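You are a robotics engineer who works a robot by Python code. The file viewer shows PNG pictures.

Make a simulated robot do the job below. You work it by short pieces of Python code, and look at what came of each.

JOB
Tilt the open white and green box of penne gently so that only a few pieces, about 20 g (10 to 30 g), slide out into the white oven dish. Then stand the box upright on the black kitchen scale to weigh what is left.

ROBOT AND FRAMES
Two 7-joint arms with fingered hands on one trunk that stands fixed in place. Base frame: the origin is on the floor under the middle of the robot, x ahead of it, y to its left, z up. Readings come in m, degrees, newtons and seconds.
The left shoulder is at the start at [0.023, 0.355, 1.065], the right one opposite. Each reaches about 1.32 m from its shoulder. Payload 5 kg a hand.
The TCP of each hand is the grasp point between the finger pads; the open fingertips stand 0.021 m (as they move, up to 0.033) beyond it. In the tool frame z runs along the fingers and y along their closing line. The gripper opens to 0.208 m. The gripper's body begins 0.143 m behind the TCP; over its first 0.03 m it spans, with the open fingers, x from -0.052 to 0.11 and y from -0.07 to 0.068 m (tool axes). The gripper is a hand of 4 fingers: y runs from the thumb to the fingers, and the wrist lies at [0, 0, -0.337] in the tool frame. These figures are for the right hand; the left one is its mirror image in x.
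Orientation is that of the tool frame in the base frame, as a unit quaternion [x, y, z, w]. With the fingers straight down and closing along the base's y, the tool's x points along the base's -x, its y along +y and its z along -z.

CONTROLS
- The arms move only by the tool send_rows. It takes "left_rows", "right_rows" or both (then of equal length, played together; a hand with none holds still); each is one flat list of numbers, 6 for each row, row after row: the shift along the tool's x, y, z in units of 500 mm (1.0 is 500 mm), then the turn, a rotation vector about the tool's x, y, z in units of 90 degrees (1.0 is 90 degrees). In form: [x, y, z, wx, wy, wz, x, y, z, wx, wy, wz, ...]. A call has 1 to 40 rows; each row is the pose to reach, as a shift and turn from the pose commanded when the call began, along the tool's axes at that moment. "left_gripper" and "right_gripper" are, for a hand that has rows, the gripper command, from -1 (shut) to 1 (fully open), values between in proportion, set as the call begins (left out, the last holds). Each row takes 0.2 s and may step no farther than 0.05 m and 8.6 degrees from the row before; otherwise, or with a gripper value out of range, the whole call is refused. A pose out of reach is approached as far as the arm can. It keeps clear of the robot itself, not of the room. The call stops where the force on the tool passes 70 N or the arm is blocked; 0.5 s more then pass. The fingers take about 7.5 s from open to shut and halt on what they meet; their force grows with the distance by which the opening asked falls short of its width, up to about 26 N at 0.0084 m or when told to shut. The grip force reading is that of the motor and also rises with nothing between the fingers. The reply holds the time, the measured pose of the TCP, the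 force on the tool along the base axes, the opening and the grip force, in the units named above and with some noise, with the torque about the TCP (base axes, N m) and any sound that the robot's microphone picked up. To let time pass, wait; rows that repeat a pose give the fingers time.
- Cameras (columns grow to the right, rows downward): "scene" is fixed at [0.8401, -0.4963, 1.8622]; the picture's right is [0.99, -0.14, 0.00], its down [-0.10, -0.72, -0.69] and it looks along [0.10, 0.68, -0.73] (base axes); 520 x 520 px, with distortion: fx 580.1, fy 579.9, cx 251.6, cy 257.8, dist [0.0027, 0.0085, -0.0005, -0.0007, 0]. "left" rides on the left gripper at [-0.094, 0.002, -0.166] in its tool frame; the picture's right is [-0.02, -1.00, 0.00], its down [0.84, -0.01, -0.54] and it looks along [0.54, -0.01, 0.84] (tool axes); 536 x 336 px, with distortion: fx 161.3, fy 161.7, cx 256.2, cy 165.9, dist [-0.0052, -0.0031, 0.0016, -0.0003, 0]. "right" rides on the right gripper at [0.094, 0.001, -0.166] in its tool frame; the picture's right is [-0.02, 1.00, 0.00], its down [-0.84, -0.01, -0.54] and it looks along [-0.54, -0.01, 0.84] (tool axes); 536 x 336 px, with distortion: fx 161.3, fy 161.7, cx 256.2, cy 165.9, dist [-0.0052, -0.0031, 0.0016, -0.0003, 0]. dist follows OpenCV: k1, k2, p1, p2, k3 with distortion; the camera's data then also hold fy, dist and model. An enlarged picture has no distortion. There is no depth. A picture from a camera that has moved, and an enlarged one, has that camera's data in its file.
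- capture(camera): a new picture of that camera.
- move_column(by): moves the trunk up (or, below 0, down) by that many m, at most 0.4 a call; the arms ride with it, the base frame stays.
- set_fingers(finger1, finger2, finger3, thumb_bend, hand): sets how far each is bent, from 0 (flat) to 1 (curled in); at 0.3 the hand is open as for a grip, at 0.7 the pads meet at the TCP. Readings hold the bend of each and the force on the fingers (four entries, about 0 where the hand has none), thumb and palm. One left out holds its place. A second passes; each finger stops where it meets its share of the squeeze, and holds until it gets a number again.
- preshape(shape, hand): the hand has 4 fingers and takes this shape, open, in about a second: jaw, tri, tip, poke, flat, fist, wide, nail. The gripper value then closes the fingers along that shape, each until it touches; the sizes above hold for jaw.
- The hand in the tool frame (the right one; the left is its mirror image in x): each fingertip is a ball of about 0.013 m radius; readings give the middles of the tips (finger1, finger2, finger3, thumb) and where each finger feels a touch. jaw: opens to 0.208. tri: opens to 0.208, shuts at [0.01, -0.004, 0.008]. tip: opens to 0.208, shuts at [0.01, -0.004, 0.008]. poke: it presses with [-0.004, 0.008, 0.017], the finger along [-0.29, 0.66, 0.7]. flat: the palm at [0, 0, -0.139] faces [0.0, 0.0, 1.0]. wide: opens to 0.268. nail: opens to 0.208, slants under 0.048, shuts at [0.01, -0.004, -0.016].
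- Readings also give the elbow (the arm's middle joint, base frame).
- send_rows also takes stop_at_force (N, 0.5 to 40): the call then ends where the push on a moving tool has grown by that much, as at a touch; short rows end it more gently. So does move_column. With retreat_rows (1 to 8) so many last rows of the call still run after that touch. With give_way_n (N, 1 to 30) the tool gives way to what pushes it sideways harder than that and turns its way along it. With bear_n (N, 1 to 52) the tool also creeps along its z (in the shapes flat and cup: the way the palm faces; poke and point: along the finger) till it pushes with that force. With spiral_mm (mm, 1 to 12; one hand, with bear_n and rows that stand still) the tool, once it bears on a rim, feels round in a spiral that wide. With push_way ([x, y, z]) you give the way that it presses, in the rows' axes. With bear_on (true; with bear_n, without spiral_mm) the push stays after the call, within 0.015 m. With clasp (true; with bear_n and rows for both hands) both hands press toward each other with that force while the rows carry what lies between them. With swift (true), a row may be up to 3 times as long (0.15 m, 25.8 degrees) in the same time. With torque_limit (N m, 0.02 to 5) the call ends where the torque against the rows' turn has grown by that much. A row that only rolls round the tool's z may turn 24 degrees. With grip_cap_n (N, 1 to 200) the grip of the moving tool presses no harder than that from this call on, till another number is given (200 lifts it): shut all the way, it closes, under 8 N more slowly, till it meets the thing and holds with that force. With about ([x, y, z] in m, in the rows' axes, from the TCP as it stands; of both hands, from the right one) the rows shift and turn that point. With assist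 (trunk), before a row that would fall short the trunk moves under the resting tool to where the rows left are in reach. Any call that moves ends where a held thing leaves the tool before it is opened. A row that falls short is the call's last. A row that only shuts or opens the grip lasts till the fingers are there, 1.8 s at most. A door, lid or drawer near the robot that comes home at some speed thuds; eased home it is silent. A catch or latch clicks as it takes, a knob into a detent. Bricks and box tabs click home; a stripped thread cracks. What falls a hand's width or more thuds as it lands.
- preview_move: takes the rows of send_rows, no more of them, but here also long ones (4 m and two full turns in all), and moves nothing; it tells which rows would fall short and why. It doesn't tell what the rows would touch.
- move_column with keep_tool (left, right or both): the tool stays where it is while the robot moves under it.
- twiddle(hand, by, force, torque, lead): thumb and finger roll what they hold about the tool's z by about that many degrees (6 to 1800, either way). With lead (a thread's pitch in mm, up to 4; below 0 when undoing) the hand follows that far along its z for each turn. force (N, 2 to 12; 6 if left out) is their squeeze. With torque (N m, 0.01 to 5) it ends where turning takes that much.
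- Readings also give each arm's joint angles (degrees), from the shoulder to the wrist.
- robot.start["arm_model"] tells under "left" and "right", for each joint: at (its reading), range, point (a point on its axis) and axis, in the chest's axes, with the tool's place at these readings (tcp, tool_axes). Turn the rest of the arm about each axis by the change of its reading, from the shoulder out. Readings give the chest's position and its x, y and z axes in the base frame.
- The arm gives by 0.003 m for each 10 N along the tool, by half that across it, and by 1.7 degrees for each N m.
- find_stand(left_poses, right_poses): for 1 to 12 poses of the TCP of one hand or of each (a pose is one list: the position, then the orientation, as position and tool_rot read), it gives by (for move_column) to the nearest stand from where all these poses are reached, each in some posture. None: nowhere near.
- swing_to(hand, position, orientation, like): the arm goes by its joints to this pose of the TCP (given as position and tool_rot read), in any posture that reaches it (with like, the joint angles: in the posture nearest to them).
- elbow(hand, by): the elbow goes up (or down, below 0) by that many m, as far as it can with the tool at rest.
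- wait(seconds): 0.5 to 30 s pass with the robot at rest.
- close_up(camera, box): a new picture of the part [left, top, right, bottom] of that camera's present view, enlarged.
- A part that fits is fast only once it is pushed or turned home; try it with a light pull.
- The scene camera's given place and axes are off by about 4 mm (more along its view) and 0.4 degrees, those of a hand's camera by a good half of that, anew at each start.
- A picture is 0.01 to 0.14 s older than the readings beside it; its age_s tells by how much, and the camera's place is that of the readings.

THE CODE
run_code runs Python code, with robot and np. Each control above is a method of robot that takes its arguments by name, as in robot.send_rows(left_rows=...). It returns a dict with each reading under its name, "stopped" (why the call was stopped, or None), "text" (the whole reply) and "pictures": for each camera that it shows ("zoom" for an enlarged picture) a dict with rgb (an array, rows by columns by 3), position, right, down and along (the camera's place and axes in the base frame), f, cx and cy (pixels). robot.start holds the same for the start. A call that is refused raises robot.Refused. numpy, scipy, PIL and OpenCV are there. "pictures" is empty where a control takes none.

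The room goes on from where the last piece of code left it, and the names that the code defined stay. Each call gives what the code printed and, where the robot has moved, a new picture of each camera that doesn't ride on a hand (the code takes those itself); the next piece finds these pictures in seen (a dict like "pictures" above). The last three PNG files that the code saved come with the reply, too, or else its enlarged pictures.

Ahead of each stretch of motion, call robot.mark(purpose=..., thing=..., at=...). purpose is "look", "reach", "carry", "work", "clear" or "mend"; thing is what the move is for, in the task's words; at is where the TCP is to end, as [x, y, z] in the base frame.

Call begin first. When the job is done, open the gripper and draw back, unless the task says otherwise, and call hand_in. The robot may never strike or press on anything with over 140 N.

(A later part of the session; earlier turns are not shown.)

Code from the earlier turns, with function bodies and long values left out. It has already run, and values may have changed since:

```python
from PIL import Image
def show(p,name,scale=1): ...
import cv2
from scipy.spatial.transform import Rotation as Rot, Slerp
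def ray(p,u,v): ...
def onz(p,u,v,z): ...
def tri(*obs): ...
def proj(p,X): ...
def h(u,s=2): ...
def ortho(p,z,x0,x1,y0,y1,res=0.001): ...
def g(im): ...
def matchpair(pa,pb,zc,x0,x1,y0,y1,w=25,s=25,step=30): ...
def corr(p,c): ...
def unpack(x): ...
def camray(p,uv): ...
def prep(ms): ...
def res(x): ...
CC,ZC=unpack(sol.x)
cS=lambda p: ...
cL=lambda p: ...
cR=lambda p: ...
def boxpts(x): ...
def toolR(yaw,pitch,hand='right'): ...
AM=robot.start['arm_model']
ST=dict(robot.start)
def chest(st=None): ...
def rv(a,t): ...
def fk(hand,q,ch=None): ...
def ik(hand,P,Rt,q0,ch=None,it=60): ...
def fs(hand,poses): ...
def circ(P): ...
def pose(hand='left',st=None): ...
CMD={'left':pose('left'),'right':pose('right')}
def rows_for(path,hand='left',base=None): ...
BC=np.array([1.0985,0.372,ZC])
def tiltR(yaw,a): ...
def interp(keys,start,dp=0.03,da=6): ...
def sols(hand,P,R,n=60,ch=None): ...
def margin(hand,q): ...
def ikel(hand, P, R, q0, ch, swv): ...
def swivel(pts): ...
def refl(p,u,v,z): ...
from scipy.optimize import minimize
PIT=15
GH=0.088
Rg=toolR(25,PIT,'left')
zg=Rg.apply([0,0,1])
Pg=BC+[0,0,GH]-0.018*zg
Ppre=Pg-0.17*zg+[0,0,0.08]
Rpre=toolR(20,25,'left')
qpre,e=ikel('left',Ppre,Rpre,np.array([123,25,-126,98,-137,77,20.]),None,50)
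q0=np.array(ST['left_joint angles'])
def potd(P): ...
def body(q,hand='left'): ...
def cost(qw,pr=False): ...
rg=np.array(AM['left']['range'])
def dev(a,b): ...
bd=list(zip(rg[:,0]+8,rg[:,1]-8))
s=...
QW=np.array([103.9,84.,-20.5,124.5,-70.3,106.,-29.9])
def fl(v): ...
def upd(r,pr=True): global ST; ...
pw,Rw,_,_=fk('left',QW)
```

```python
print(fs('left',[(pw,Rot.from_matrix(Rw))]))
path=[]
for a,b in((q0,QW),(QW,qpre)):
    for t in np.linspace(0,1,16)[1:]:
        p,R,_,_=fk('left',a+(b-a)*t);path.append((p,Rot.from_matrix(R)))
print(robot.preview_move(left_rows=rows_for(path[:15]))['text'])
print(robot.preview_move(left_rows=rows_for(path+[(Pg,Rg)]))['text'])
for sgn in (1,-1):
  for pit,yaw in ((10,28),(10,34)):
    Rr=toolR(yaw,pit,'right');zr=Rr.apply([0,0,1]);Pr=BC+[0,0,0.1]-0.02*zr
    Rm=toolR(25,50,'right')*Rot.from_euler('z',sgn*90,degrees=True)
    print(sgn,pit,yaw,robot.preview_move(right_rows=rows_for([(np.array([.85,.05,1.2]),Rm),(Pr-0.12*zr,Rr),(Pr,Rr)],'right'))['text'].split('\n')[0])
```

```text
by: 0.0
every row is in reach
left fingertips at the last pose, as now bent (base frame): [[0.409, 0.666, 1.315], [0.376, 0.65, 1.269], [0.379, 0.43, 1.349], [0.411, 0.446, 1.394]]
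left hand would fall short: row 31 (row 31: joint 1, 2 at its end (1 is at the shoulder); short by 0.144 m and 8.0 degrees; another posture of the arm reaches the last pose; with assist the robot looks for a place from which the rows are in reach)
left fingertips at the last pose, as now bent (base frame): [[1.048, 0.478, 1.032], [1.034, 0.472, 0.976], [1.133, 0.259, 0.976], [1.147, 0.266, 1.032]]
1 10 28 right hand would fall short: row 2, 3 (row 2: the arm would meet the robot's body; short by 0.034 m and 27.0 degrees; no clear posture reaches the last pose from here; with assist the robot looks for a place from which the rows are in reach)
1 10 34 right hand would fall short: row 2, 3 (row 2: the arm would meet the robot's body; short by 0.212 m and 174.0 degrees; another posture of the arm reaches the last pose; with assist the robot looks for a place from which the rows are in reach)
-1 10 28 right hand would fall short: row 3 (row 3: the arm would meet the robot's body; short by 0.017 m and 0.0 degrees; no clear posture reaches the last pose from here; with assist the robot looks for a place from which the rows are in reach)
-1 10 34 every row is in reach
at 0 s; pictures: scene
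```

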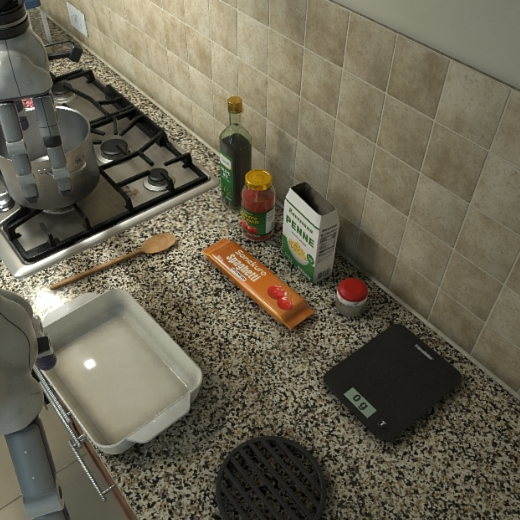

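```python
cands=[]
for q2max,lim in ((85,.14),(100,.12),(112,.10)):
    bd=list(zip(rg[:,0]+8,rg[:,1]-8));bd[1]=(0,q2max);bd[5]=(-100,100)
    s=minimize(lambda q:cost(q)+1000*max(0,dev(q0,q)[1]-lim)**2+1000*max(0,dev(q,qpre)[1]-.15)**2,np.r_[QW[0]-20,q2max-2,QW[2:5],98,QW[6]],bounds=bd,method='SLSQP',options=dict(eps=0.05,maxiter=300,ftol=1e-8))
    print(s.x.round(1),s.fun,dev(q0,s.x),dev(s.x,qpre));cost(s.x,True);cands.append(s.x)
```

```text
[100.2  85.   -4.4 136.  -58.4 100.  -17.7] 2.4247577265192555 (np.float64(0.12523708007925816), np.float64(0.14327494572408578)) (np.float64(0.12047628822976543), np.float64(0.13089373870995774))
[0.5806 0.4678 1.2054] z [-0.  0. -1.] x [-0.98 -0.19  0.  ] el [0.15 0.64 1.47] wr [0.58 0.47 1.54] 0.07 1.185
[0.5155 0.523  1.2544] z [ 0.14 -0.03 -0.99] x [-0.95 -0.28 -0.12] el [0.05 0.7  1.44] wr [0.47 0.53 1.59] 0.104 1.219
[0.4541 0.5597 1.2786] z [ 0.27 -0.07 -0.96] x [-0.91 -0.36 -0.23] el [-0.03  0.74  1.39] wr [0.36 0.58 1.6 ] 0.112 1.225
[0.404  0.5777 1.2859] z [ 0.4  -0.12 -0.91] x [-0.86 -0.4  -0.32] el [-0.08  0.78  1.32] wr [0.27 0.62 1.59] 0.119 1.215
[0.3679 0.578  1.2852] z [ 0.51 -0.17 -0.84] x [-0.81 -0.42 -0.41] el [-0.1   0.82  1.25] wr [0.2  0.64 1.57] 0.123 1.178
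[0.3439 0.5622 1.2846] z [ 0.62 -0.22 -0.76] x [-0.76 -0.41 -0.5 ] el [-0.09  0.84  1.18] wr [0.14 0.63 1.54] 0.123 1.109
[0.3272 0.533  1.2892] z [ 0.71 -0.25 -0.66] x [-0.7  -0.39 -0.6 ] el [-0.05  0.86  1.13] wr [0.09 0.62 1.51] 0.124 1.059
[0.3118 0.4934 1.3004] z [ 0.79 -0.28 -0.55] x [-0.62 -0.34 -0.71] el [0.   0.86 1.1 ] wr [0.05 0.59 1.48] 0.133 1.034
[0.293  0.447  1.3162] z [ 0.86 -0.3  -0.42] x [-0.5  -0.28 -0.82] el [0.06 0.86 1.11] wr [0.   0.55 1.46] 0.156 1.04

[0.293  0.447  1.3162] z [ 0.86 -0.3  -0.42] x [-0.5  -0.28 -0.82] el [0.06 0.86 1.11] wr [0.   0.55 1.46] 0.156 1.04
[0.3784 0.4148 1.3346] z [ 0.8  -0.38 -0.45] x [-0.58 -0.34 -0.74] el [0.13 0.85 1.13] wr [0.11 0.54 1.49] 0.137 1.059
[0.4695 0.3687 1.3348] z [ 0.76 -0.41 -0.5 ] x [-0.64 -0.38 -0.66] el [0.2  0.83 1.16] wr [0.21 0.51 1.5 ] 0.138 1.087
[0.5602 0.3146 1.3143] z [ 0.73 -0.39 -0.56] x [-0.68 -0.4  -0.61] el [0.25 0.79 1.19] wr [0.31 0.45 1.5 ] 0.103 1.121
[0.6465 0.2631 1.2746] z [ 0.72 -0.32 -0.61] x [-0.69 -0.41 -0.6 ] el [0.3  0.75 1.23] wr [0.4  0.37 1.48] 0.082 1.159
[0.7268 0.2274 1.2224] z [ 0.74 -0.19 -0.65] x [-0.66 -0.41 -0.63] el [0.33 0.71 1.27] wr [0.48 0.29 1.44] 0.096 1.118
[0.8016 0.2185 1.1701] z [ 0.77 -0.03 -0.64] x [-0.6  -0.37 -0.71] el [0.35 0.66 1.31] wr [0.54 0.23 1.39] 0.131 1.078
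[0.8713 0.2419 1.1339] z [ 0.81  0.14 -0.57] x [-0.51 -0.29 -0.81] el [0.36 0.6  1.36] wr [0.6  0.19 1.32] 0.17 1.056
[0.9339 0.2953 1.1308] z [ 0.85  0.31 -0.42] x [-0.4  -0.14 -0.91] el [0.36 0.55 1.4 ] wr [0.65 0.19 1.27] 0.196 1.072

[ 92.2  95.5  -0.3 135.7 -66.4 100.  -32.2] 2.477638791379846 (np.float64(0.08091919998304405), np.float64(0.12252777099222985)) (np.float64(0.088280175260402), np.float64(0.11749617438618021))
[0.5806 0.4678 1.2054] z [-0.  0. -1.] x [-0.98 -0.19  0.  ] el [0.15 0.64 1.47] wr [0.58 0.47 1.54] 0.07 1.185
[0.5213 0.521  1.2531] z [ 0.13  0.   -0.99] x [-0.96 -0.25 -0.13] el [0.06 0.69 1.45] wr [0.48 0.52 1.59] 0.107 1.222
[0.4637 0.5605 1.2804] z [ 0.27  0.   -0.96] x [-0.92 -0.29 -0.25] el [-0.02  0.73  1.41] wr [0.37 0.56 1.61] 0.122 1.237
[0.4141 0.5861 1.2924] z [ 0.39 -0.01 -0.92] x [-0.87 -0.32 -0.37] el [-0.08  0.76  1.35] wr [0.28 0.59 1.6 ] 0.131 1.236
[0.376  0.598  1.2955] z [ 0.52 -0.02 -0.86] x [-0.81 -0.32 -0.48] el [-0.11  0.79  1.29] wr [0.2  0.6  1.58] 0.138 1.219
[0.3494 0.5972 1.2963] z [ 0.63 -0.03 -0.77] x [-0.74 -0.31 -0.59] el [-0.12  0.82  1.22] wr [0.14 0.61 1.56] 0.14 1.152
[0.3318 0.5848 1.3002] z [ 0.74 -0.04 -0.67] x [-0.65 -0.28 -0.7 ] el [-0.11  0.84  1.16] wr [0.08 0.6  1.53] 0.139 1.095
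[0.3188 0.5624 1.3104] z [ 0.84 -0.05 -0.54] x [-0.53 -0.24 -0.81] el [-0.07  0.85  1.12] wr [0.04 0.58 1.49] 0.142 1.053
[0.3057 0.5317 1.3277] z [ 0.92 -0.06 -0.38] x [-0.39 -0.18 -0.9 ] el [-0.03  0.86  1.1 ] wr [-0.    0.55  1.46] 0.156 1.031

[0.3057 0.5317 1.3277] z [ 0.92 -0.06 -0.38] x [-0.39 -0.18 -0.9 ] el [-0.03  0.86  1.1 ] wr [-0.    0.55  1.46] 0.156 1.031
[0.3996 0.5089 1.3342] z [ 0.89 -0.19 -0.42] x [-0.46 -0.3  -0.83] el [0.06 0.86 1.11] wr [0.1  0.57 1.48] 0.118 1.036
[0.4973 0.4639 1.3274] z [ 0.84 -0.27 -0.47] x [-0.54 -0.37 -0.75] el [0.14 0.85 1.12] wr [0.21 0.56 1.49] 0.101 1.054
[0.5908 0.4018 1.3048] z [ 0.8  -0.3  -0.53] x [-0.61 -0.4  -0.69] el [0.21 0.82 1.15] wr [0.32 0.5  1.48] 0.09 1.085
[0.675  0.3348 1.2662] z [ 0.77 -0.26 -0.59] x [-0.64 -0.4  -0.65] el [0.27 0.78 1.2 ] wr [0.42 0.42 1.46] 0.085 1.125
[0.7488 0.279  1.2161] z [ 0.76 -0.17 -0.63] x [-0.64 -0.39 -0.66] el [0.32 0.73 1.24] wr [0.49 0.33 1.43] 0.077 1.114
[0.8149 0.2493 1.1652] z [ 0.78 -0.02 -0.63] x [-0.6  -0.35 -0.72] el [0.35 0.67 1.29] wr [0.55 0.26 1.38] 0.113 1.075
[0.8767 0.2548 1.1303] z [ 0.81  0.14 -0.57] x [-0.52 -0.27 -0.81] el [0.36 0.61 1.35] wr [0.6  0.21 1.32] 0.16 1.054
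[0.9339 0.2953 1.1308] z [ 0.85  0.31 -0.42] x [-0.4  -0.14 -0.91] el [0.36 0.55 1.4 ] wr [0.65 0.19 1.27] 0.196 1.072

[ 87.5 100.5   6.4 136.  -67.5  98.1 -34.8] 2.597943124280144 (np.float64(0.06283403913748158), np.float64(0.10274470822527906)) (np.float64(0.08162028004242183), np.float64(0.11692876799129788))
[0.5806 0.4678 1.2054] z [-0.  0. -1.] x [-0.98 -0.19  0.  ] el [0.15 0.64 1.47] wr [0.58 0.47 1.54] 0.07 1.185
[0.5245 0.5135 1.2546] z [ 0.14  0.01 -0.99] x [-0.96 -0.23 -0.14] el [0.06 0.68 1.45] wr [0.48 0.51 1.59] 0.11 1.225
[0.4691 0.5484 1.2864] z [ 0.28  0.02 -0.96] x [-0.93 -0.26 -0.27] el [-0.02  0.72  1.42] wr [0.38 0.54 1.61] 0.131 1.246
[0.4194 0.5725 1.3045] z [ 0.41  0.03 -0.91] x [-0.87 -0.27 -0.4 ] el [-0.08  0.75  1.37] wr [0.28 0.56 1.61] 0.143 1.252
[0.3782 0.5859 1.3137] z [ 0.54  0.03 -0.84] x [-0.81 -0.28 -0.52] el [-0.12  0.78  1.31] wr [0.2  0.58 1.6 ] 0.155 1.24
[0.3463 0.5891 1.3191] z [ 0.66  0.03 -0.75] x [-0.72 -0.26 -0.64] el [-0.13  0.81  1.25] wr [0.12 0.58 1.57] 0.163 1.177
[0.3222 0.5828 1.3251] z [ 0.78  0.03 -0.63] x [-0.61 -0.24 -0.76] el [-0.13  0.83  1.19] wr [0.06 0.57 1.54] 0.169 1.118
[0.3029 0.5679 1.3349] z [ 0.87  0.02 -0.49] x [-0.47 -0.2  -0.86] el [-0.11  0.84  1.14] wr [0.01 0.56 1.5 ] 0.176 1.07
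[0.2849 0.5455 1.3498] z [ 0.95  0.01 -0.32] x [-0.31 -0.15 -0.94] el [-0.07  0.86  1.11] wr [-0.03  0.54  1.46] 0.191 1.038

[0.2849 0.5455 1.3498] z [ 0.95  0.01 -0.32] x [-0.31 -0.15 -0.94] el [-0.07  0.86  1.11] wr [-0.03  0.54  1.46] 0.191 1.038
[0.382  0.5351 1.3527] z [ 0.92 -0.14 -0.36] x [-0.39 -0.31 -0.87] el [0.02 0.86 1.1 ] wr [0.07 0.58 1.48] 0.139 1.032
[0.486  0.4965 1.3431] z [ 0.88 -0.24 -0.42] x [-0.48 -0.4  -0.78] el [0.11 0.86 1.11] wr [0.19 0.58 1.48] 0.116 1.043
[0.5862 0.4335 1.3186] z [ 0.83 -0.29 -0.48] x [-0.56 -0.43 -0.71] el [0.19 0.83 1.14] wr [0.31 0.53 1.48] 0.089 1.069
[0.6751 0.3594 1.278 ] z [ 0.79 -0.27 -0.55] x [-0.61 -0.43 -0.66] el [0.26 0.79 1.18] wr [0.41 0.45 1.46] 0.088 1.109
[0.7507 0.2933 1.2248] z [ 0.77 -0.19 -0.61] x [-0.62 -0.41 -0.66] el [0.31 0.74 1.23] wr [0.49 0.36 1.43] 0.07 1.119
[0.8165 0.2543 1.1696] z [ 0.78 -0.05 -0.62] x [-0.59 -0.36 -0.72] el [0.35 0.68 1.28] wr [0.55 0.27 1.38] 0.103 1.076
[0.8773 0.2547 1.1307] z [ 0.81  0.13 -0.57] x [-0.52 -0.28 -0.81] el [0.36 0.62 1.34] wr [0.6  0.21 1.32] 0.156 1.053
[0.9339 0.2953 1.1308] z [ 0.85  0.31 -0.42] x [-0.4  -0.14 -0.91] el [0.36 0.55 1.4 ] wr [0.65 0.19 1.27] 0.196 1.072
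at 0 s; pictures: none, as the robot has not moved
```

```python
robot.mark(purpose='reach',thing='box of penne',at=fl(Pg))
for QW in cands[:2]:
    pw,Rw,_,_=fk('left',QW)
    try:
        r=upd(robot.swing_to(hand='left',position=fl(pw),orientation=fl(Rot.from_matrix(Rw).as_quat()),like=fl(QW)));print(QW);break
    except robot.Refused as e: print('refused',e)
```

```text
refused it found no way there; nothing moved
refused it found no way there; nothing moved
at 0 s; pictures: scene
```

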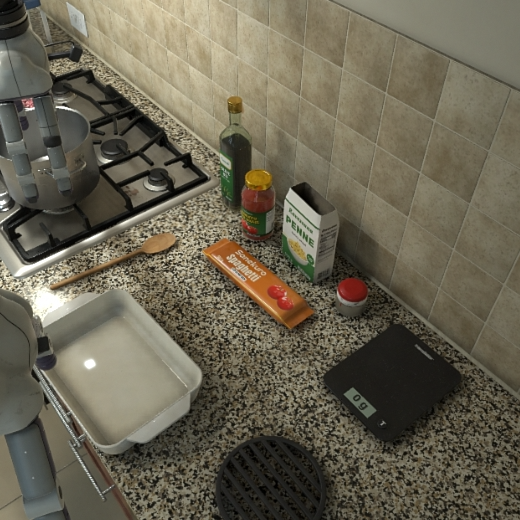

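```python
def tiltR(yaw,a,pit,hand='right'):
    ax=np.array([np.cos(np.radians(yaw)),np.sin(np.radians(yaw)),0]);return Rot.from_rotvec(ax*np.radians(a))*toolR(yaw,pit,hand)
Rm=toolR(25,50,'right')*Rot.from_euler('z',-90,degrees=True)
def pv(keys,hand='right'):
    try: return robot.preview_move(**{hand+'_rows':rows_for(keys,hand)})['text'].split('\n')[0]
    except robot.Refused as e: return 'REF '+str(e)
for pit,yaw in ((5,29),(10,30),(10,32),(15,31),(15,33),(15,35),(20,35),(20,38)):
    Rr=toolR(yaw,pit,'right');zr=Rr.apply([0,0,1]);Pr=BC+[0,0,0.1]-0.018*zr
    print(pit,yaw,pv([(np.array([.85,.05,1.2]),Rm),(Pr-0.12*zr,Rr),(Pr,Rr)])[:140])
pit,yaw=12,34
Rr=toolR(yaw,pit,'right');zr=Rr.apply([0,0,1]);Pr=BC+[0,0,0.1]-0.018*zr
base=[(np.array([.85,.05,1.2]),Rm),(Pr-0.12*zr,Rr),(Pr,Rr),(Pr+[-.03,-.02,.09],Rr)]
for sg,y0_,yw in ((1,.23,15),(1,.23,30),(-1,.04,30)):
    keys=base+[(np.array([.68,y0_,1.12]),tiltR(yw,sg*40,pit)),(np.array([.66,y0_,1.10]),tiltR(yw,sg*90,pit)),(np.array([.66,y0_,1.11]),tiltR(yw,sg*130,pit)),(np.array([.68,y0_,1.12]),tiltR(yw,sg*40,pit)),(np.array([1.18,.04,1.07]),tiltR(28,0,pit)),(np.array([1.18,.04,1.03]),tiltR(28,0,pit))]
    print(sg,yw,pv(keys))
    q=np.array(ST['right_joint angles']);st=CMD['right']
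    for k in keys:
        for p,R in interp([k],st): q,e=ik('right',p,R,q)
        st=k;pts=fk('right',q)[2];print(k[0],q.round(0),round(e,4),'elbow',pts[3],'wrist',pts[5])
```

```text
5 29 right hand would fall short: row 3 (row 3: the arm would meet the robot's body; short by 0.01 m and 0.0 degrees; no clear posture reaches th
10 30 right hand would fall short: row 3 (row 3: the arm would meet the robot's body; short by 0.01 m and 0.0 degrees; no clear posture reaches th
10 32 right hand would fall short: row 3 (row 3: the arm would meet the robot's body; short by 0.004 m and 0.0 degrees; no clear posture reaches t
15 31 right hand would fall short: row 3 (row 3: the arm would meet the robot's body; short by 0.014 m and 0.0 degrees; no clear posture reaches t
15 33 right hand would fall short: row 3 (row 3: the arm would meet the robot's body; short by 0.009 m and 0.0 degrees; no clear posture reaches t
15 35 right hand would fall short: row 3 (row 3: the arm would meet the robot's body; short by 0.005 m and 0.0 degrees; no clear posture reaches t
20 35 right hand would fall short: row 3 (row 3: the arm would meet the robot's body; short by 0.02 m and 0.0 degrees; no clear posture reaches th
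20 38 right hand would fall short: row 3 (row 3: the arm would meet the robot's body; short by 0.018 m and 0.0 degrees; no clear posture reaches t
1 15 right hand would fall short: row 5, 6, 7, 8, 9 (row 5: the arm would meet the robot's body; short by 0.304 m and 249.0 degrees; another posture of the arm reaches the last pose; with assist the robot looks for a place from which the rows are in reach)
[0.85 0.05 1.2 ] [ 133.   13. -106.   78.  106.  -62.   41.] 0.0 elbow [ 0.4005 -0.4355  1.3993] wrist [ 0.6535 -0.0416  1.4582]
[0.9866 0.2965 1.0428] [100.   0. -98.  72.  25. -37. 172.] 0.0001 elbow [ 0.5256 -0.3197  1.1445] wrist [0.7132 0.1121 1.1128]
[1.0839 0.3622 1.0179] [  98.  -17. -104.   37.   40.  -20.  159.] 0.0 elbow [ 0.4975 -0.1745  1.1129] wrist [0.8105 0.1778 1.0879]
[1.0539 0.3422 1.1079] [ 105.  -11. -102.   49.   45.  -26.  159.] 0.0 elbow [ 0.5023 -0.2234  1.1794] wrist [0.7805 0.1578 1.1779]
[0.68 0.23 1.12] [ 59. -13. -55. 116. -10. -95. 172.] 0.0 elbow [ 0.4502 -0.21    0.8275] wrist [0.3731 0.1012 1.1737]
[0.66 0.23 1.1 ] [ 21. -23. -39. 125.  -9. -60. 172.] 0.0737 elbow [ 0.2079 -0.135   0.6436] wrist [0.3939 0.0052 1.054 ]
[0.66 0.23 1.11] [  7. -23. -32. 122.  24. -30. 172.] 0.1634 elbow [ 0.1069 -0.1382  0.6108] wrist [ 0.4271 -0.0162  0.9353]
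[0.68 0.23 1.12] [ 49. -21. -49. 116. -18. -92. 159.] 0.0 elbow [ 0.3864 -0.1482  0.7733] wrist [0.3731 0.1012 1.1737]
[1.18 0.04 1.07] [ 76.   2. -43.  55.  34. -38. 102.] 0.0 elbow [ 0.522  -0.3507  0.9599] wrist [ 0.8887 -0.1147  1.14  ]
[1.18 0.04 1.03] [ 73.   3. -43.  56.  33. -36. 103.] 0.0 elbow [ 0.5164 -0.3536  0.9359] wrist [ 0.8888 -0.1147  1.1   ]
1 30 right hand would fall short: row 5, 6, 7, 8, 9 (row 5: the arm would meet the robot's body; short by 0.297 m and 251.0 degrees; another posture of the arm reaches the last pose; with assist the robot looks for a place from which the rows are in reach)
[0.85 0.05 1.2 ] [ 133.   13. -106.   78.  106.  -62.   41.] 0.0 elbow [ 0.4005 -0.4355  1.3993] wrist [ 0.6535 -0.0416  1.4582]
[0.9866 0.2965 1.0428] [100.   0. -98.  72.  25. -37. 172.] 0.0001 elbow [ 0.5256 -0.3197  1.1445] wrist [0.7132 0.1121 1.1128]
[1.0839 0.3622 1.0179] [  98.  -17. -104.   37.   40.  -20.  159.] 0.0 elbow [ 0.4975 -0.1745  1.1129] wrist [0.8105 0.1778 1.0879]
[1.0539 0.3422 1.1079] [ 105.  -11. -102.   49.   45.  -26.  159.] 0.0 elbow [ 0.5023 -0.2234  1.1794] wrist [0.7805 0.1578 1.1779]
[0.68 0.23 1.12] [ 62.  -2. -53. 119.  10. -82. 172.] 0.0 elbow [ 0.4796 -0.3051  0.8436] wrist [0.4169 0.0262 1.1737]
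[0.66 0.23 1.1 ] [ 26. -23. -34. 124.   5. -66. 172.] 0.0264 elbow [ 0.2461 -0.1373  0.6614] wrist [ 0.4248 -0.0163  1.081 ]
[0.66 0.23 1.11] [ 12. -23. -28. 118.  36. -37. 172.] 0.1091 elbow [ 0.1434 -0.1402  0.6182] wrist [ 0.4665 -0.0258  0.9425]
[0.68 0.23 1.12] [ 49. -14. -42. 119.   2. -84. 153.] 0.0 elbow [ 0.4043 -0.2041  0.762 ] wrist [0.4169 0.0262 1.1737]
[1.18 0.04 1.07] [ 75.   2. -41.  55.  33. -39. 101.] 0.0 elbow [ 0.5211 -0.346   0.9558] wrist [ 0.8887 -0.1147  1.14  ]
[1.18 0.04 1.03] [ 73.   2. -41.  56.  32. -37. 101.] 0.0 elbow [ 0.5152 -0.3488  0.9318] wrist [ 0.8888 -0.1147  1.1   ]
-1 30 every row is in reach
[0.85 0.05 1.2 ] [ 133.   13. -106.   78.  106.  -62.   41.] 0.0 elbow [ 0.4005 -0.4355  1.3993] wrist [ 0.6535 -0.0416  1.4582]
[0.9866 0.2965 1.0428] [100.   0. -98.  72.  25. -37. 172.] 0.0001 elbow [ 0.5256 -0.3197  1.1445] wrist [0.7132 0.1121 1.1128]
[1.0839 0.3622 1.0179] [  98.  -17. -104.   37.   40.  -20.  159.] 0.0 elbow [ 0.4975 -0.1745  1.1129] wrist [0.8105 0.1778 1.0879]
[1.0539 0.3422 1.1079] [ 105.  -11. -102.   49.   45.  -26.  159.] 0.0 elbow [ 0.5023 -0.2234  1.1794] wrist [0.7805 0.1578 1.1779]
[0.68 0.04 1.12] [ 130.   22. -110.  134.   29.  -74.  163.] 0.0 elbow [ 0.4065 -0.5178  1.3604] wrist [ 0.3719 -0.0859  1.1736]
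[0.66 0.04 1.1 ] [ 141.    7. -125.  137.   23.  -85.  139.] 0.0 elbow [ 0.3639 -0.3861  1.4441] wrist [ 0.3394 -0.0643  1.0999]
[0.66 0.04 1.11] [ 151.   -6. -137.  137.   16.  -87.  120.] 0.0 elbow [ 0.2993 -0.2814  1.4882] wrist [ 0.3476 -0.0785  1.0649]
[0.68 0.04 1.12] [ 130.   22. -110.  134.   29.  -74.  163.] 0.0 elbow [ 0.4061 -0.5175  1.3611] wrist [ 0.3719 -0.0859  1.1736]
[1.18 0.04 1.07] [ 106.    9. -114.   55.   44.  -14.  164.] 0.0 elbow [ 0.5161 -0.4002  1.1881] wrist [ 0.8888 -0.1148  1.14  ]
[1.18 0.04 1.03] [ 102.   10. -109.   56.   36.  -15.  166.] 0.0 elbow [ 0.523  -0.4082  1.1519] wrist [ 0.8888 -0.1148  1.1   ]
at 0 s; pictures: scene
```

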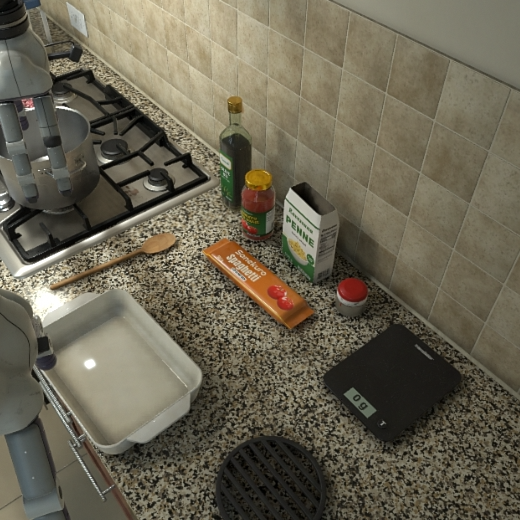

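```python
def upd(r,pr=True,hand='right'):
    ST.update({k:v for k,v in r.items() if k!='pictures'})
    oth='left_' if hand=='right' else 'right_'
    if pr: print('stopped:',r['stopped'],'|',' | '.join(l for l in r['text'].split('\n') if not l.startswith(oth)))
    return r
for pit,yaw,dep in ((8,33,.016),(8,34,.014),(10,34,.016),(10,35,.014),(12,35,.016),(12,36,.014),(12,37,.012)):
    Rr=toolR(yaw,pit,'right');zr=Rr.apply([0,0,1]);Pr=BC+[0,0,0.1]-dep*zr
    print(pit,yaw,dep,pv([(np.array([.85,.05,1.2]),Rm),(Pr-0.12*zr,Rr),(Pr,Rr)])[:140])
PIT,YAW,GH=11,35,0.10
Rg=toolR(YAW,PIT,'right');zg=Rg.apply([0,0,1]);Pg=BC+[0,0,GH]-0.016*zg
Ppre=Pg-0.12*zg+[0,0,0.05];Rpre=toolR(YAW,18,'right')
def sm(t): return t*t*(3-2*t)
def ease(t,a=0.25):
    v=1/(1-a)
    return v*t*t/(2*a) if t<a else (1-v*(1-t)**2/(2*a) if t>1-a else v*(t-a/2))
p0,Ra=CMD['right'];print(np.degrees((Ra.inv()*Rpre).magnitude()))
N=28
sl=Slerp([0,1],Rot.concatenate([Ra,Rpre]))
def bez(P,t):
    P=[np.array(p,float) for p in P]
    while len(P)>1: P=[a+(b-a)*t for a,b in zip(P[:-1],P[1:])]
    return P[0]
pathA=[(bez([p0,Ppre-0.15*zg+[0,0,.07],Ppre],ease(k/N)),sl(min(1,ease(k/N)))) for k in range(1,N+1)]
print(pv(pathA+[(Pg,Rg)]))
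q=np.array(ST['right_joint angles'])
for i,(p,R) in enumerate(pathA+[(Pg,Rg)]):
    q,e=ik('right',p,R,q);pts=fk('right',q)[2]
    if i%2 or i==N: print(p,R.apply([0,0,1]).round(2),q.round(0),round(e,4),'elbow',pts[3].round(2),'wrist',pts[5].round(2))
ZJ=robot.close_up(camera='scene',box=[215,150,325,260])['pictures']['zoom']
im=ZJ['rgb'].copy();zj=cS(ZJ)
for hh in (0.005,0.115):
    th=np.linspace(0,6.28,60);uv=proj(zj,np.c_[1.007+.041*np.cos(th),.505+.041*np.sin(th),np.full(60,ZC+hh)])
    for u in uv: cv2.circle(im,(int(round(u[0])),int(round(u[1]))),1,(0,255,255),-1)
Image.fromarray(im).save('a.png')
```

```text
8 33 0.016 right hand would fall short: row 3 (row 3: the arm would meet the robot's body; short by 0.004 m and 0.0 degrees; no clear posture reaches t
8 34 0.014 right hand would fall short: row 3 (row 3: the arm would meet the robot's body; short by 0.004 m and 0.0 degrees; no clear posture reaches t
10 34 0.016 every row is in reach
10 35 0.014 every row is in reach
12 35 0.016 every row is in reach
12 36 0.014 every row is in reach
12 37 0.012 right hand would fall short: row 3 (row 3: the arm would meet the robot's body; short by 0.004 m and 0.0 degrees; no clear posture reaches t
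160.27583175562646
right hand would fall short: row 24, 25, 26, 27, 28, 29 (row 24: the arm would meet the robot's body; short by 0.012 m and 5.0 degrees; no clear posture reaches the last pose from here; with assist the robot looks for a place from which the rows are in reach)
[ 0.6537 -0.1765  1.277 ] [-0.01  0.02 -1.  ] [ 133.   21.  -93.   68.  125. -114.  -45.] 0.0 elbow [ 0.38 -0.5   1.4 ] wrist [ 0.66 -0.18  1.61]
[ 0.6714 -0.1449  1.2696] [-0.03  0.09 -1.  ] [ 132.   18.  -93.   64.  127. -112.  -40.] 0.0 elbow [ 0.4  -0.48  1.39] wrist [ 0.68 -0.17  1.61]
[ 0.7003 -0.0945  1.2571] [-0.05  0.2  -0.98] [ 129.   15.  -93.   59.  130. -108.  -32.] 0.0 elbow [ 0.42 -0.45  1.38] wrist [ 0.72 -0.16  1.59]
[ 0.7377 -0.031   1.2402] [-0.05  0.34 -0.94] [ 126.   13.  -93.   54.  133. -100.  -22.] 0.0 elbow [ 0.44 -0.43  1.36] wrist [ 0.76 -0.15  1.56]
[0.7748 0.0292 1.2225] [-0.02  0.48 -0.87] [123.  11. -93.  53. 135. -90. -11.] 0.0 elbow [ 0.45 -0.42  1.33] wrist [ 0.78 -0.13  1.52]
[0.81   0.0837 1.2047] [ 0.04  0.6  -0.8 ] [120.  11. -94.  55. 136. -79.   1.] 0.0 elbow [ 0.46 -0.42  1.31] wrist [ 0.79 -0.12  1.47]
[0.8435 0.1325 1.1867] [ 0.14  0.7  -0.71] [118.  11. -95.  59. 136. -65.  14.] 0.0 elbow [ 0.47 -0.42  1.3 ] wrist [ 0.8  -0.1   1.42]
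[0.8751 0.1756 1.1686] [ 0.25  0.75 -0.61] [117.  11. -98.  63. 134. -50.  28.] 0.0 elbow [ 0.48 -0.42  1.28] wrist [ 0.79 -0.08  1.37]
[0.9049 0.2131 1.1504] [ 0.38  0.77 -0.52] [ 118.   10. -104.   68.  131.  -35.   46.] 0.0001 elbow [ 0.48 -0.41  1.29] wrist [ 0.78 -0.04  1.33]
[0.9328 0.2448 1.132 ] [ 0.51  0.74 -0.44] [ 123.    5. -116.   70.  129.  -18.   68.] 0.0 elbow [ 0.46 -0.37  1.32] wrist [ 0.76 -0.    1.28]
[0.9581 0.27   1.1141] [ 0.64  0.68 -0.37] [ 131.   -6. -136.   71.  134.   -1.   94.] 0.0001 elbow [ 0.42 -0.28  1.37] wrist [0.74 0.04 1.24]
[0.9757 0.2853 1.1008] [ 0.72  0.61 -0.33] [ 135.  -16. -147.   70.  164.    6.   86.] 0.0009 elbow [ 0.39 -0.2   1.38] wrist [0.73 0.08 1.21]
[0.9858 0.2931 1.0928] [ 0.76  0.56 -0.31] [ 133.  -16. -147.   67.  164.    6.   90.] 0.021 elbow [ 0.4  -0.2   1.37] wrist [0.75 0.08 1.2 ]
[0.9891 0.2954 1.0901] [ 0.78  0.55 -0.31] [ 132.  -16. -147.   66.  164.    6.   92.] 0.0277 elbow [ 0.41 -0.19  1.36] wrist [0.75 0.09 1.2 ]
[1.0856 0.363  1.0172] [ 0.8   0.56 -0.19] [ 110.  -23. -147.   38.  164.    7.   82.] 0.0225 elbow [ 0.47 -0.14  1.19] wrist [0.83 0.15 1.08]
at 0 s; pictures: scene, a.png
```

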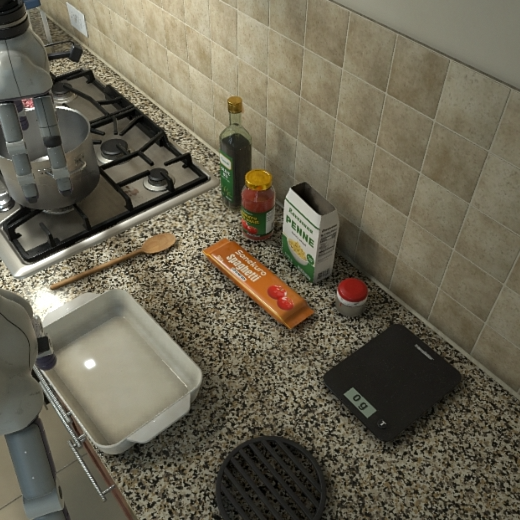

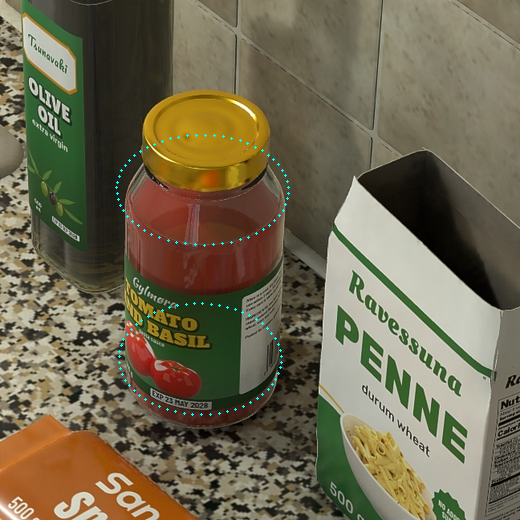

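```python
PIT,YAW,GH=11,35,0.10
def mkA(N=30):
    out=[]
    for k in range(1,N+1):
        t=ease(k/N,0.18)
        R=toolR(10.55+(YAW-10.55)*t**1.5,90+(18-90)*t,'right')*Rot.from_euler('z',-180*(1-t),degrees=True)
        out.append((bez([p0,Ppre-0.15*zg+[0,0,.07],Ppre],t),R))
    return out
pathA=mkA()
def steps(path,start):
    pp=[start]+path
    return max(np.linalg.norm(b[0]-a[0]) for a,b in zip(pp[:-1],pp[1:])),max(np.degrees((a[1].inv()*b[1]).magnitude()) for a,b in zip(pp[:-1],pp[1:]))
print(steps(pathA,CMD['right']))
for yw in (30,22,15):
    rest=[(Pg,Rg),(Pg+[-.03,-.02,.09],Rg),(np.array([.7,.05,1.12]),tiltR(yw,-40,PIT)),(np.array([.68,.02,1.10]),tiltR(yw,-90,PIT)),(np.array([.68,.04,1.11]),tiltR(yw,-130,PIT)),(np.array([.68,.02,1.12]),tiltR(yw,-40,PIT)),(np.array([1.18,.04,1.07]),tiltR(30,0,PIT)),(np.array([1.18,.04,1.03]),tiltR(30,0,PIT))]
    print(yw,pv(pathA+rest))
q=np.array(ST['right_joint angles'])
for i,(p,R) in enumerate(pathA+[(Pg,Rg)]):
    q,e=ik('right',p,R,q);pts=fk('right',q)[2]
    if i%2 or i==30: print(p,R.apply([0,0,1]).round(2),q.round(0),round(e,4),'elbow',pts[3].round(2),'wrist',pts[5].round(2))
```

```text
(np.float64(0.03432270783886258), np.float64(7.362531943180501))
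30 every row is in reach
22 every row is in reach
15 every row is in reach
[ 0.6543 -0.1754  1.2768] [ 0.02  0.   -1.  ] [ 134.   21.  -94.   69.  124. -114.  -44.] 0.0001 elbow [ 0.38 -0.5   1.4 ] wrist [ 0.65 -0.18  1.61]
[ 0.6739 -0.1405  1.2685] [ 0.07  0.01 -1.  ] [ 134.   18.  -95.   68.  123. -109.  -36.] 0.0 elbow [ 0.38 -0.48  1.4 ] wrist [ 0.65 -0.15  1.6 ]
[ 0.7051 -0.0861  1.255 ] [ 0.16  0.03 -0.99] [ 134.   15.  -97.   68.  121. -103.  -22.] 0.0 elbow [ 0.39 -0.45  1.41] wrist [ 0.65 -0.1   1.59]
[ 0.7382 -0.0303  1.24  ] [ 0.26  0.06 -0.96] [134.  11. -99.  67. 119. -95.  -8.] 0.0 elbow [ 0.39 -0.42  1.41] wrist [ 0.65 -0.05  1.56]
[0.7699 0.0214 1.2249] [ 0.35  0.09 -0.93] [ 134.    8. -101.   67.  117.  -87.    7.] 0.0 elbow [ 0.4  -0.39  1.41] wrist [ 0.65 -0.01  1.54]
[0.8003 0.069  1.2097] [ 0.44  0.13 -0.89] [ 134.    5. -103.   67.  114.  -80.   22.] 0.0 elbow [ 0.4  -0.36  1.41] wrist [0.65 0.03 1.51]
[0.8294 0.1124 1.1944] [ 0.52  0.17 -0.84] [ 133.    2. -106.   67.  111.  -72.   38.] 0.0 elbow [ 0.41 -0.34  1.4 ] wrist [0.65 0.06 1.48]
[0.8572 0.1516 1.179 ] [ 0.59  0.22 -0.78] [ 133.    0. -108.   67.  107.  -64.   54.] 0.0 elbow [ 0.41 -0.32  1.4 ] wrist [0.66 0.08 1.44]
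[0.8836 0.1867 1.1635] [ 0.65  0.27 -0.71] [ 132.   -2. -111.   68.  103.  -55.   71.] 0.0 elbow [ 0.42 -0.3   1.39] wrist [0.66 0.1  1.4 ]
[0.9087 0.2177 1.1479] [ 0.7   0.33 -0.63] [ 131.   -3. -114.   69.   98.  -47.   90.] 0.0 elbow [ 0.42 -0.29  1.38] wrist [0.67 0.11 1.36]
[0.9325 0.2445 1.1322] [ 0.74  0.39 -0.55] [ 130.   -5. -118.   69.   92.  -38.  110.] 0.0 elbow [ 0.43 -0.28  1.37] wrist [0.68 0.11 1.32]
[0.955  0.2671 1.1164] [ 0.77  0.45 -0.46] [ 128.   -6. -122.   69.   82.  -30.  133.] 0.0001 elbow [ 0.43 -0.27  1.35] wrist [0.7  0.12 1.27]
[0.9743 0.2841 1.1019] [ 0.78  0.5  -0.38] [ 125.   -7. -122.   69.   66.  -25.  158.] 0.0 elbow [ 0.45 -0.26  1.33] wrist [0.71 0.12 1.23]
[0.9855 0.2928 1.093 ] [ 0.78  0.53 -0.33] [ 120.   -5. -119.   68.   55.  -25.  171.] 0.0 elbow [ 0.47 -0.27  1.3 ] wrist [0.72 0.11 1.2 ]
[0.9891 0.2954 1.0901] [ 0.78  0.55 -0.31] [ 117.   -4. -115.   68.   51.  -27.  172.] 0.0 elbow [ 0.48 -0.28  1.28] wrist [0.73 0.11 1.19]
[1.0856 0.363  1.0172] [ 0.8   0.56 -0.19] [ 100.  -17. -112.   37.   39.  -16.  169.] 0.0 elbow [ 0.49 -0.17  1.13] wrist [0.81 0.17 1.08]
at 0 s; pictures: scene
```

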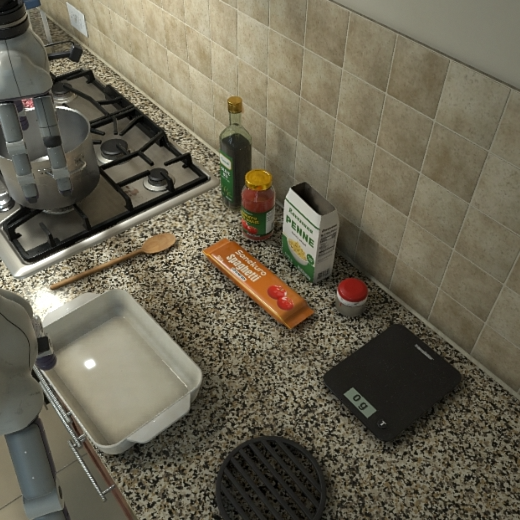

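```python
def go(path,hand='right',grip=None,pr=True,**kw):
    a={hand+'_rows':rows_for(path,hand)}
    if grip is not None: a[hand+'_gripper']=float(grip)
    r=robot.send_rows(**a,**kw);upd(r,pr,hand)
    CMD[hand]=(np.array(path[-1][0]),path[-1][1]) if r['stopped'] is None else pose(hand)
    p,R=pose(hand)
    if pr: print('err',p-path[-1][0],np.degrees((R*path[-1][1].inv()).as_rotvec()))
    return r
gv=lambda w:2*w/0.208-1
robot.mark(purpose='reach',thing='box of penne',at=fl(Pg))
r=go(pathA,grip=gv(0.148))
R1=robot.capture(camera='right')['pictures']['right'];show(R1,'R1',2)
L1=robot.capture(camera='left')['pictures']['left'];show(L1,'L1',2)
Z=robot.close_up(camera='scene',box=[150,140,370,360])['pictures']['zoom'];show(Z,'a',2)
```

```text
stopped: None | time: 6.6 | right_position: [0.991, 0.2964, 1.0888] | right_tool_rot: [0.773, 0.243, 0.559, -0.175] | right_ft_force: [0.0, 0.2, 0.7] | right_moment: [0.03, 0.0, -0.01] | right_finger_gap: 0.1452 | right_finger_force: 0.1 | right_shape: jaw | right_bend: [0.42, 0.42, 0.42, 0.42] | right_finger forces: [0.0, 0.0, 0.0, 0.1, 0.1, 0.1] | right_fingertips: [[0.0289, 0.0863, 0.0084], [-0.0288, 0.0858, 0.0076], [-0.029, -0.0877, 0.0084], [0.0291, -0.087, 0.0074]] | right_joint angles: [109.0, -1.5, -102.2, 67.9, 48.2, -33.9, 159.8] | right_elbow: [0.5095, -0.3064, 1.2198] | right joints allow a turn about the tool's z of: [60.0, -90.0] | trunk travel left (down, up): [-0.443, 0.178] | chest position: [0.0022, -0.0003, 1.0658] | chest axes: [[0.9999, 0.0, -0.0138], [0.0, 1.0, 0.0], [0.0138, 0.0, 0.9999]]
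err [ 0.0019  0.001  -0.0013] [-0.21    0.1882 -0.1446]
at 7 s; pictures: scene, R1.png, L1.png, a.png
```

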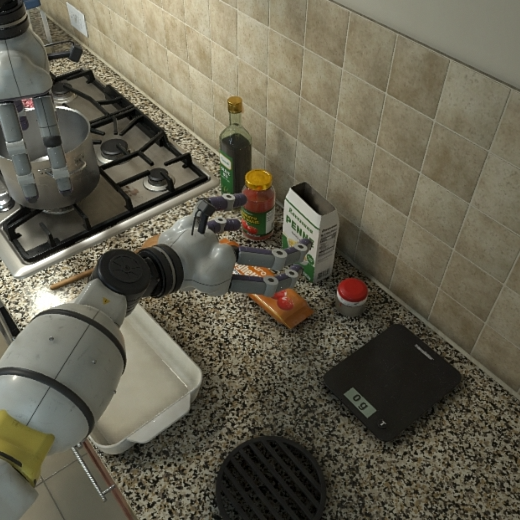

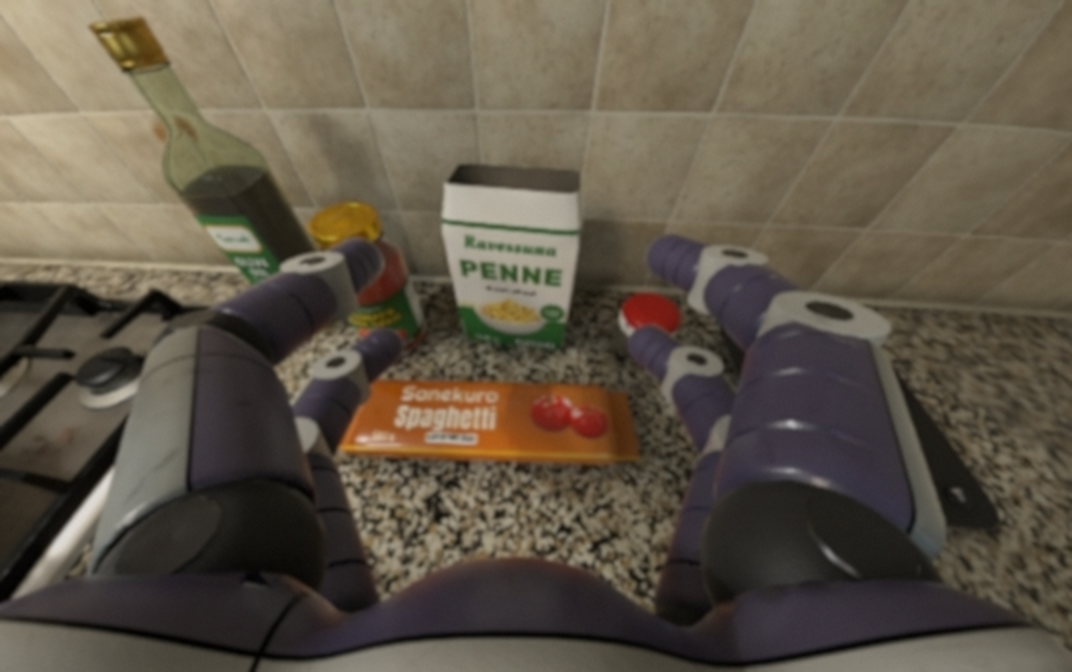

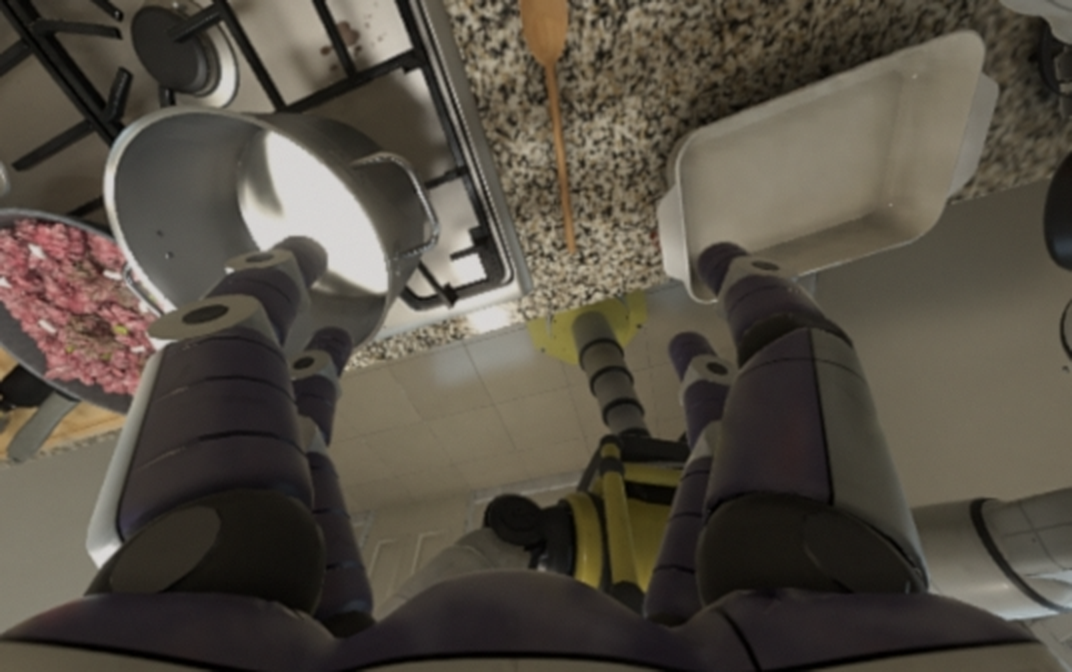

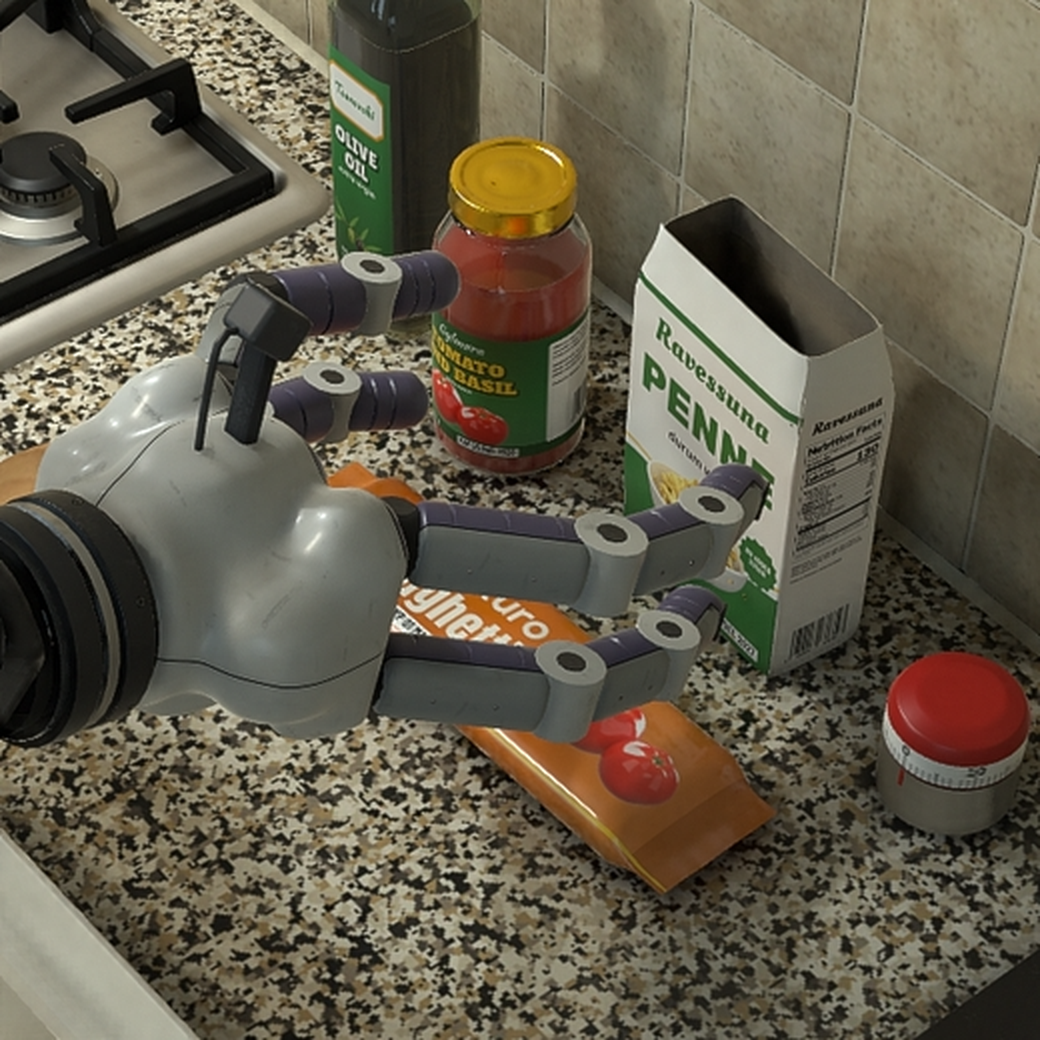

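```python
ZRb=robot.close_up(camera='right',box=[195,72,315,184])['pictures']['zoom'];show(ZRb,'a',3)
print(ZRb['f'])
for pit in (6,9,12):
  for yaw in (30,33,35,37,39):
    Rr=toolR(yaw,pit,'right');zr=Rr.apply([0,0,1]);Pr=BC+[0,0,0.105]+0.0*zr
    t=pv([(Pr-0.06*zr,Rr),(Pr-0.03*zr,Rr),(Pr,Rr)]);print(pit,yaw,t[29:125])
```

```text
476.2
6 30 row 3 (row 3: the arm would meet the robot's body; short by 0.023 m and 0.0 degrees; no clear po
6 33 row 3 (row 3: the arm would meet the robot's body; short by 0.015 m and 0.0 degrees; no clear po
6 35 row 3 (row 3: the arm would meet the robot's body; short by 0.012 m and 0.0 degrees; no clear po
6 37 row 3 (row 3: the arm would meet the robot's body; short by 0.01 m and 0.0 degrees; no clear pos
6 39 row 3 (row 3: the arm would meet the robot's body; short by 0.008 m and 0.0 degrees; no clear po
9 30 row 3 (row 3: the arm would meet the robot's body; short by 0.025 m and 0.0 degrees; no clear po
9 33 row 3 (row 3: the arm would meet the robot's body; short by 0.017 m and 0.0 degrees; no clear po
9 35 row 3 (row 3: the arm would meet the robot's body; short by 0.015 m and 0.0 degrees; no clear po
9 37 row 3 (row 3: the arm would meet the robot's body; short by 0.012 m and 0.0 degrees; no clear po
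9 39 row 3 (row 3: the arm would meet the robot's body; short by 0.011 m and 0.0 degrees; no clear po
12 30 row 3 (row 3: the arm would meet the robot's body; short by 0.03 m and 0.0 degrees; no clear pos
12 33 row 3 (row 3: the arm would meet the robot's body; short by 0.022 m and 0.0 degrees; no clear po
12 35 row 3 (row 3: the arm would meet the robot's body; short by 0.019 m and 0.0 degrees; no clear po
12 37 row 3 (row 3: the arm would meet the robot's body; short by 0.016 m and 0.0 degrees; no clear po
12 39 row 3 (row 3: the arm would meet the robot's body; short by 0.016 m and 0.0 degrees; no clear po
at 7 s; pictures: scene, a.png
```

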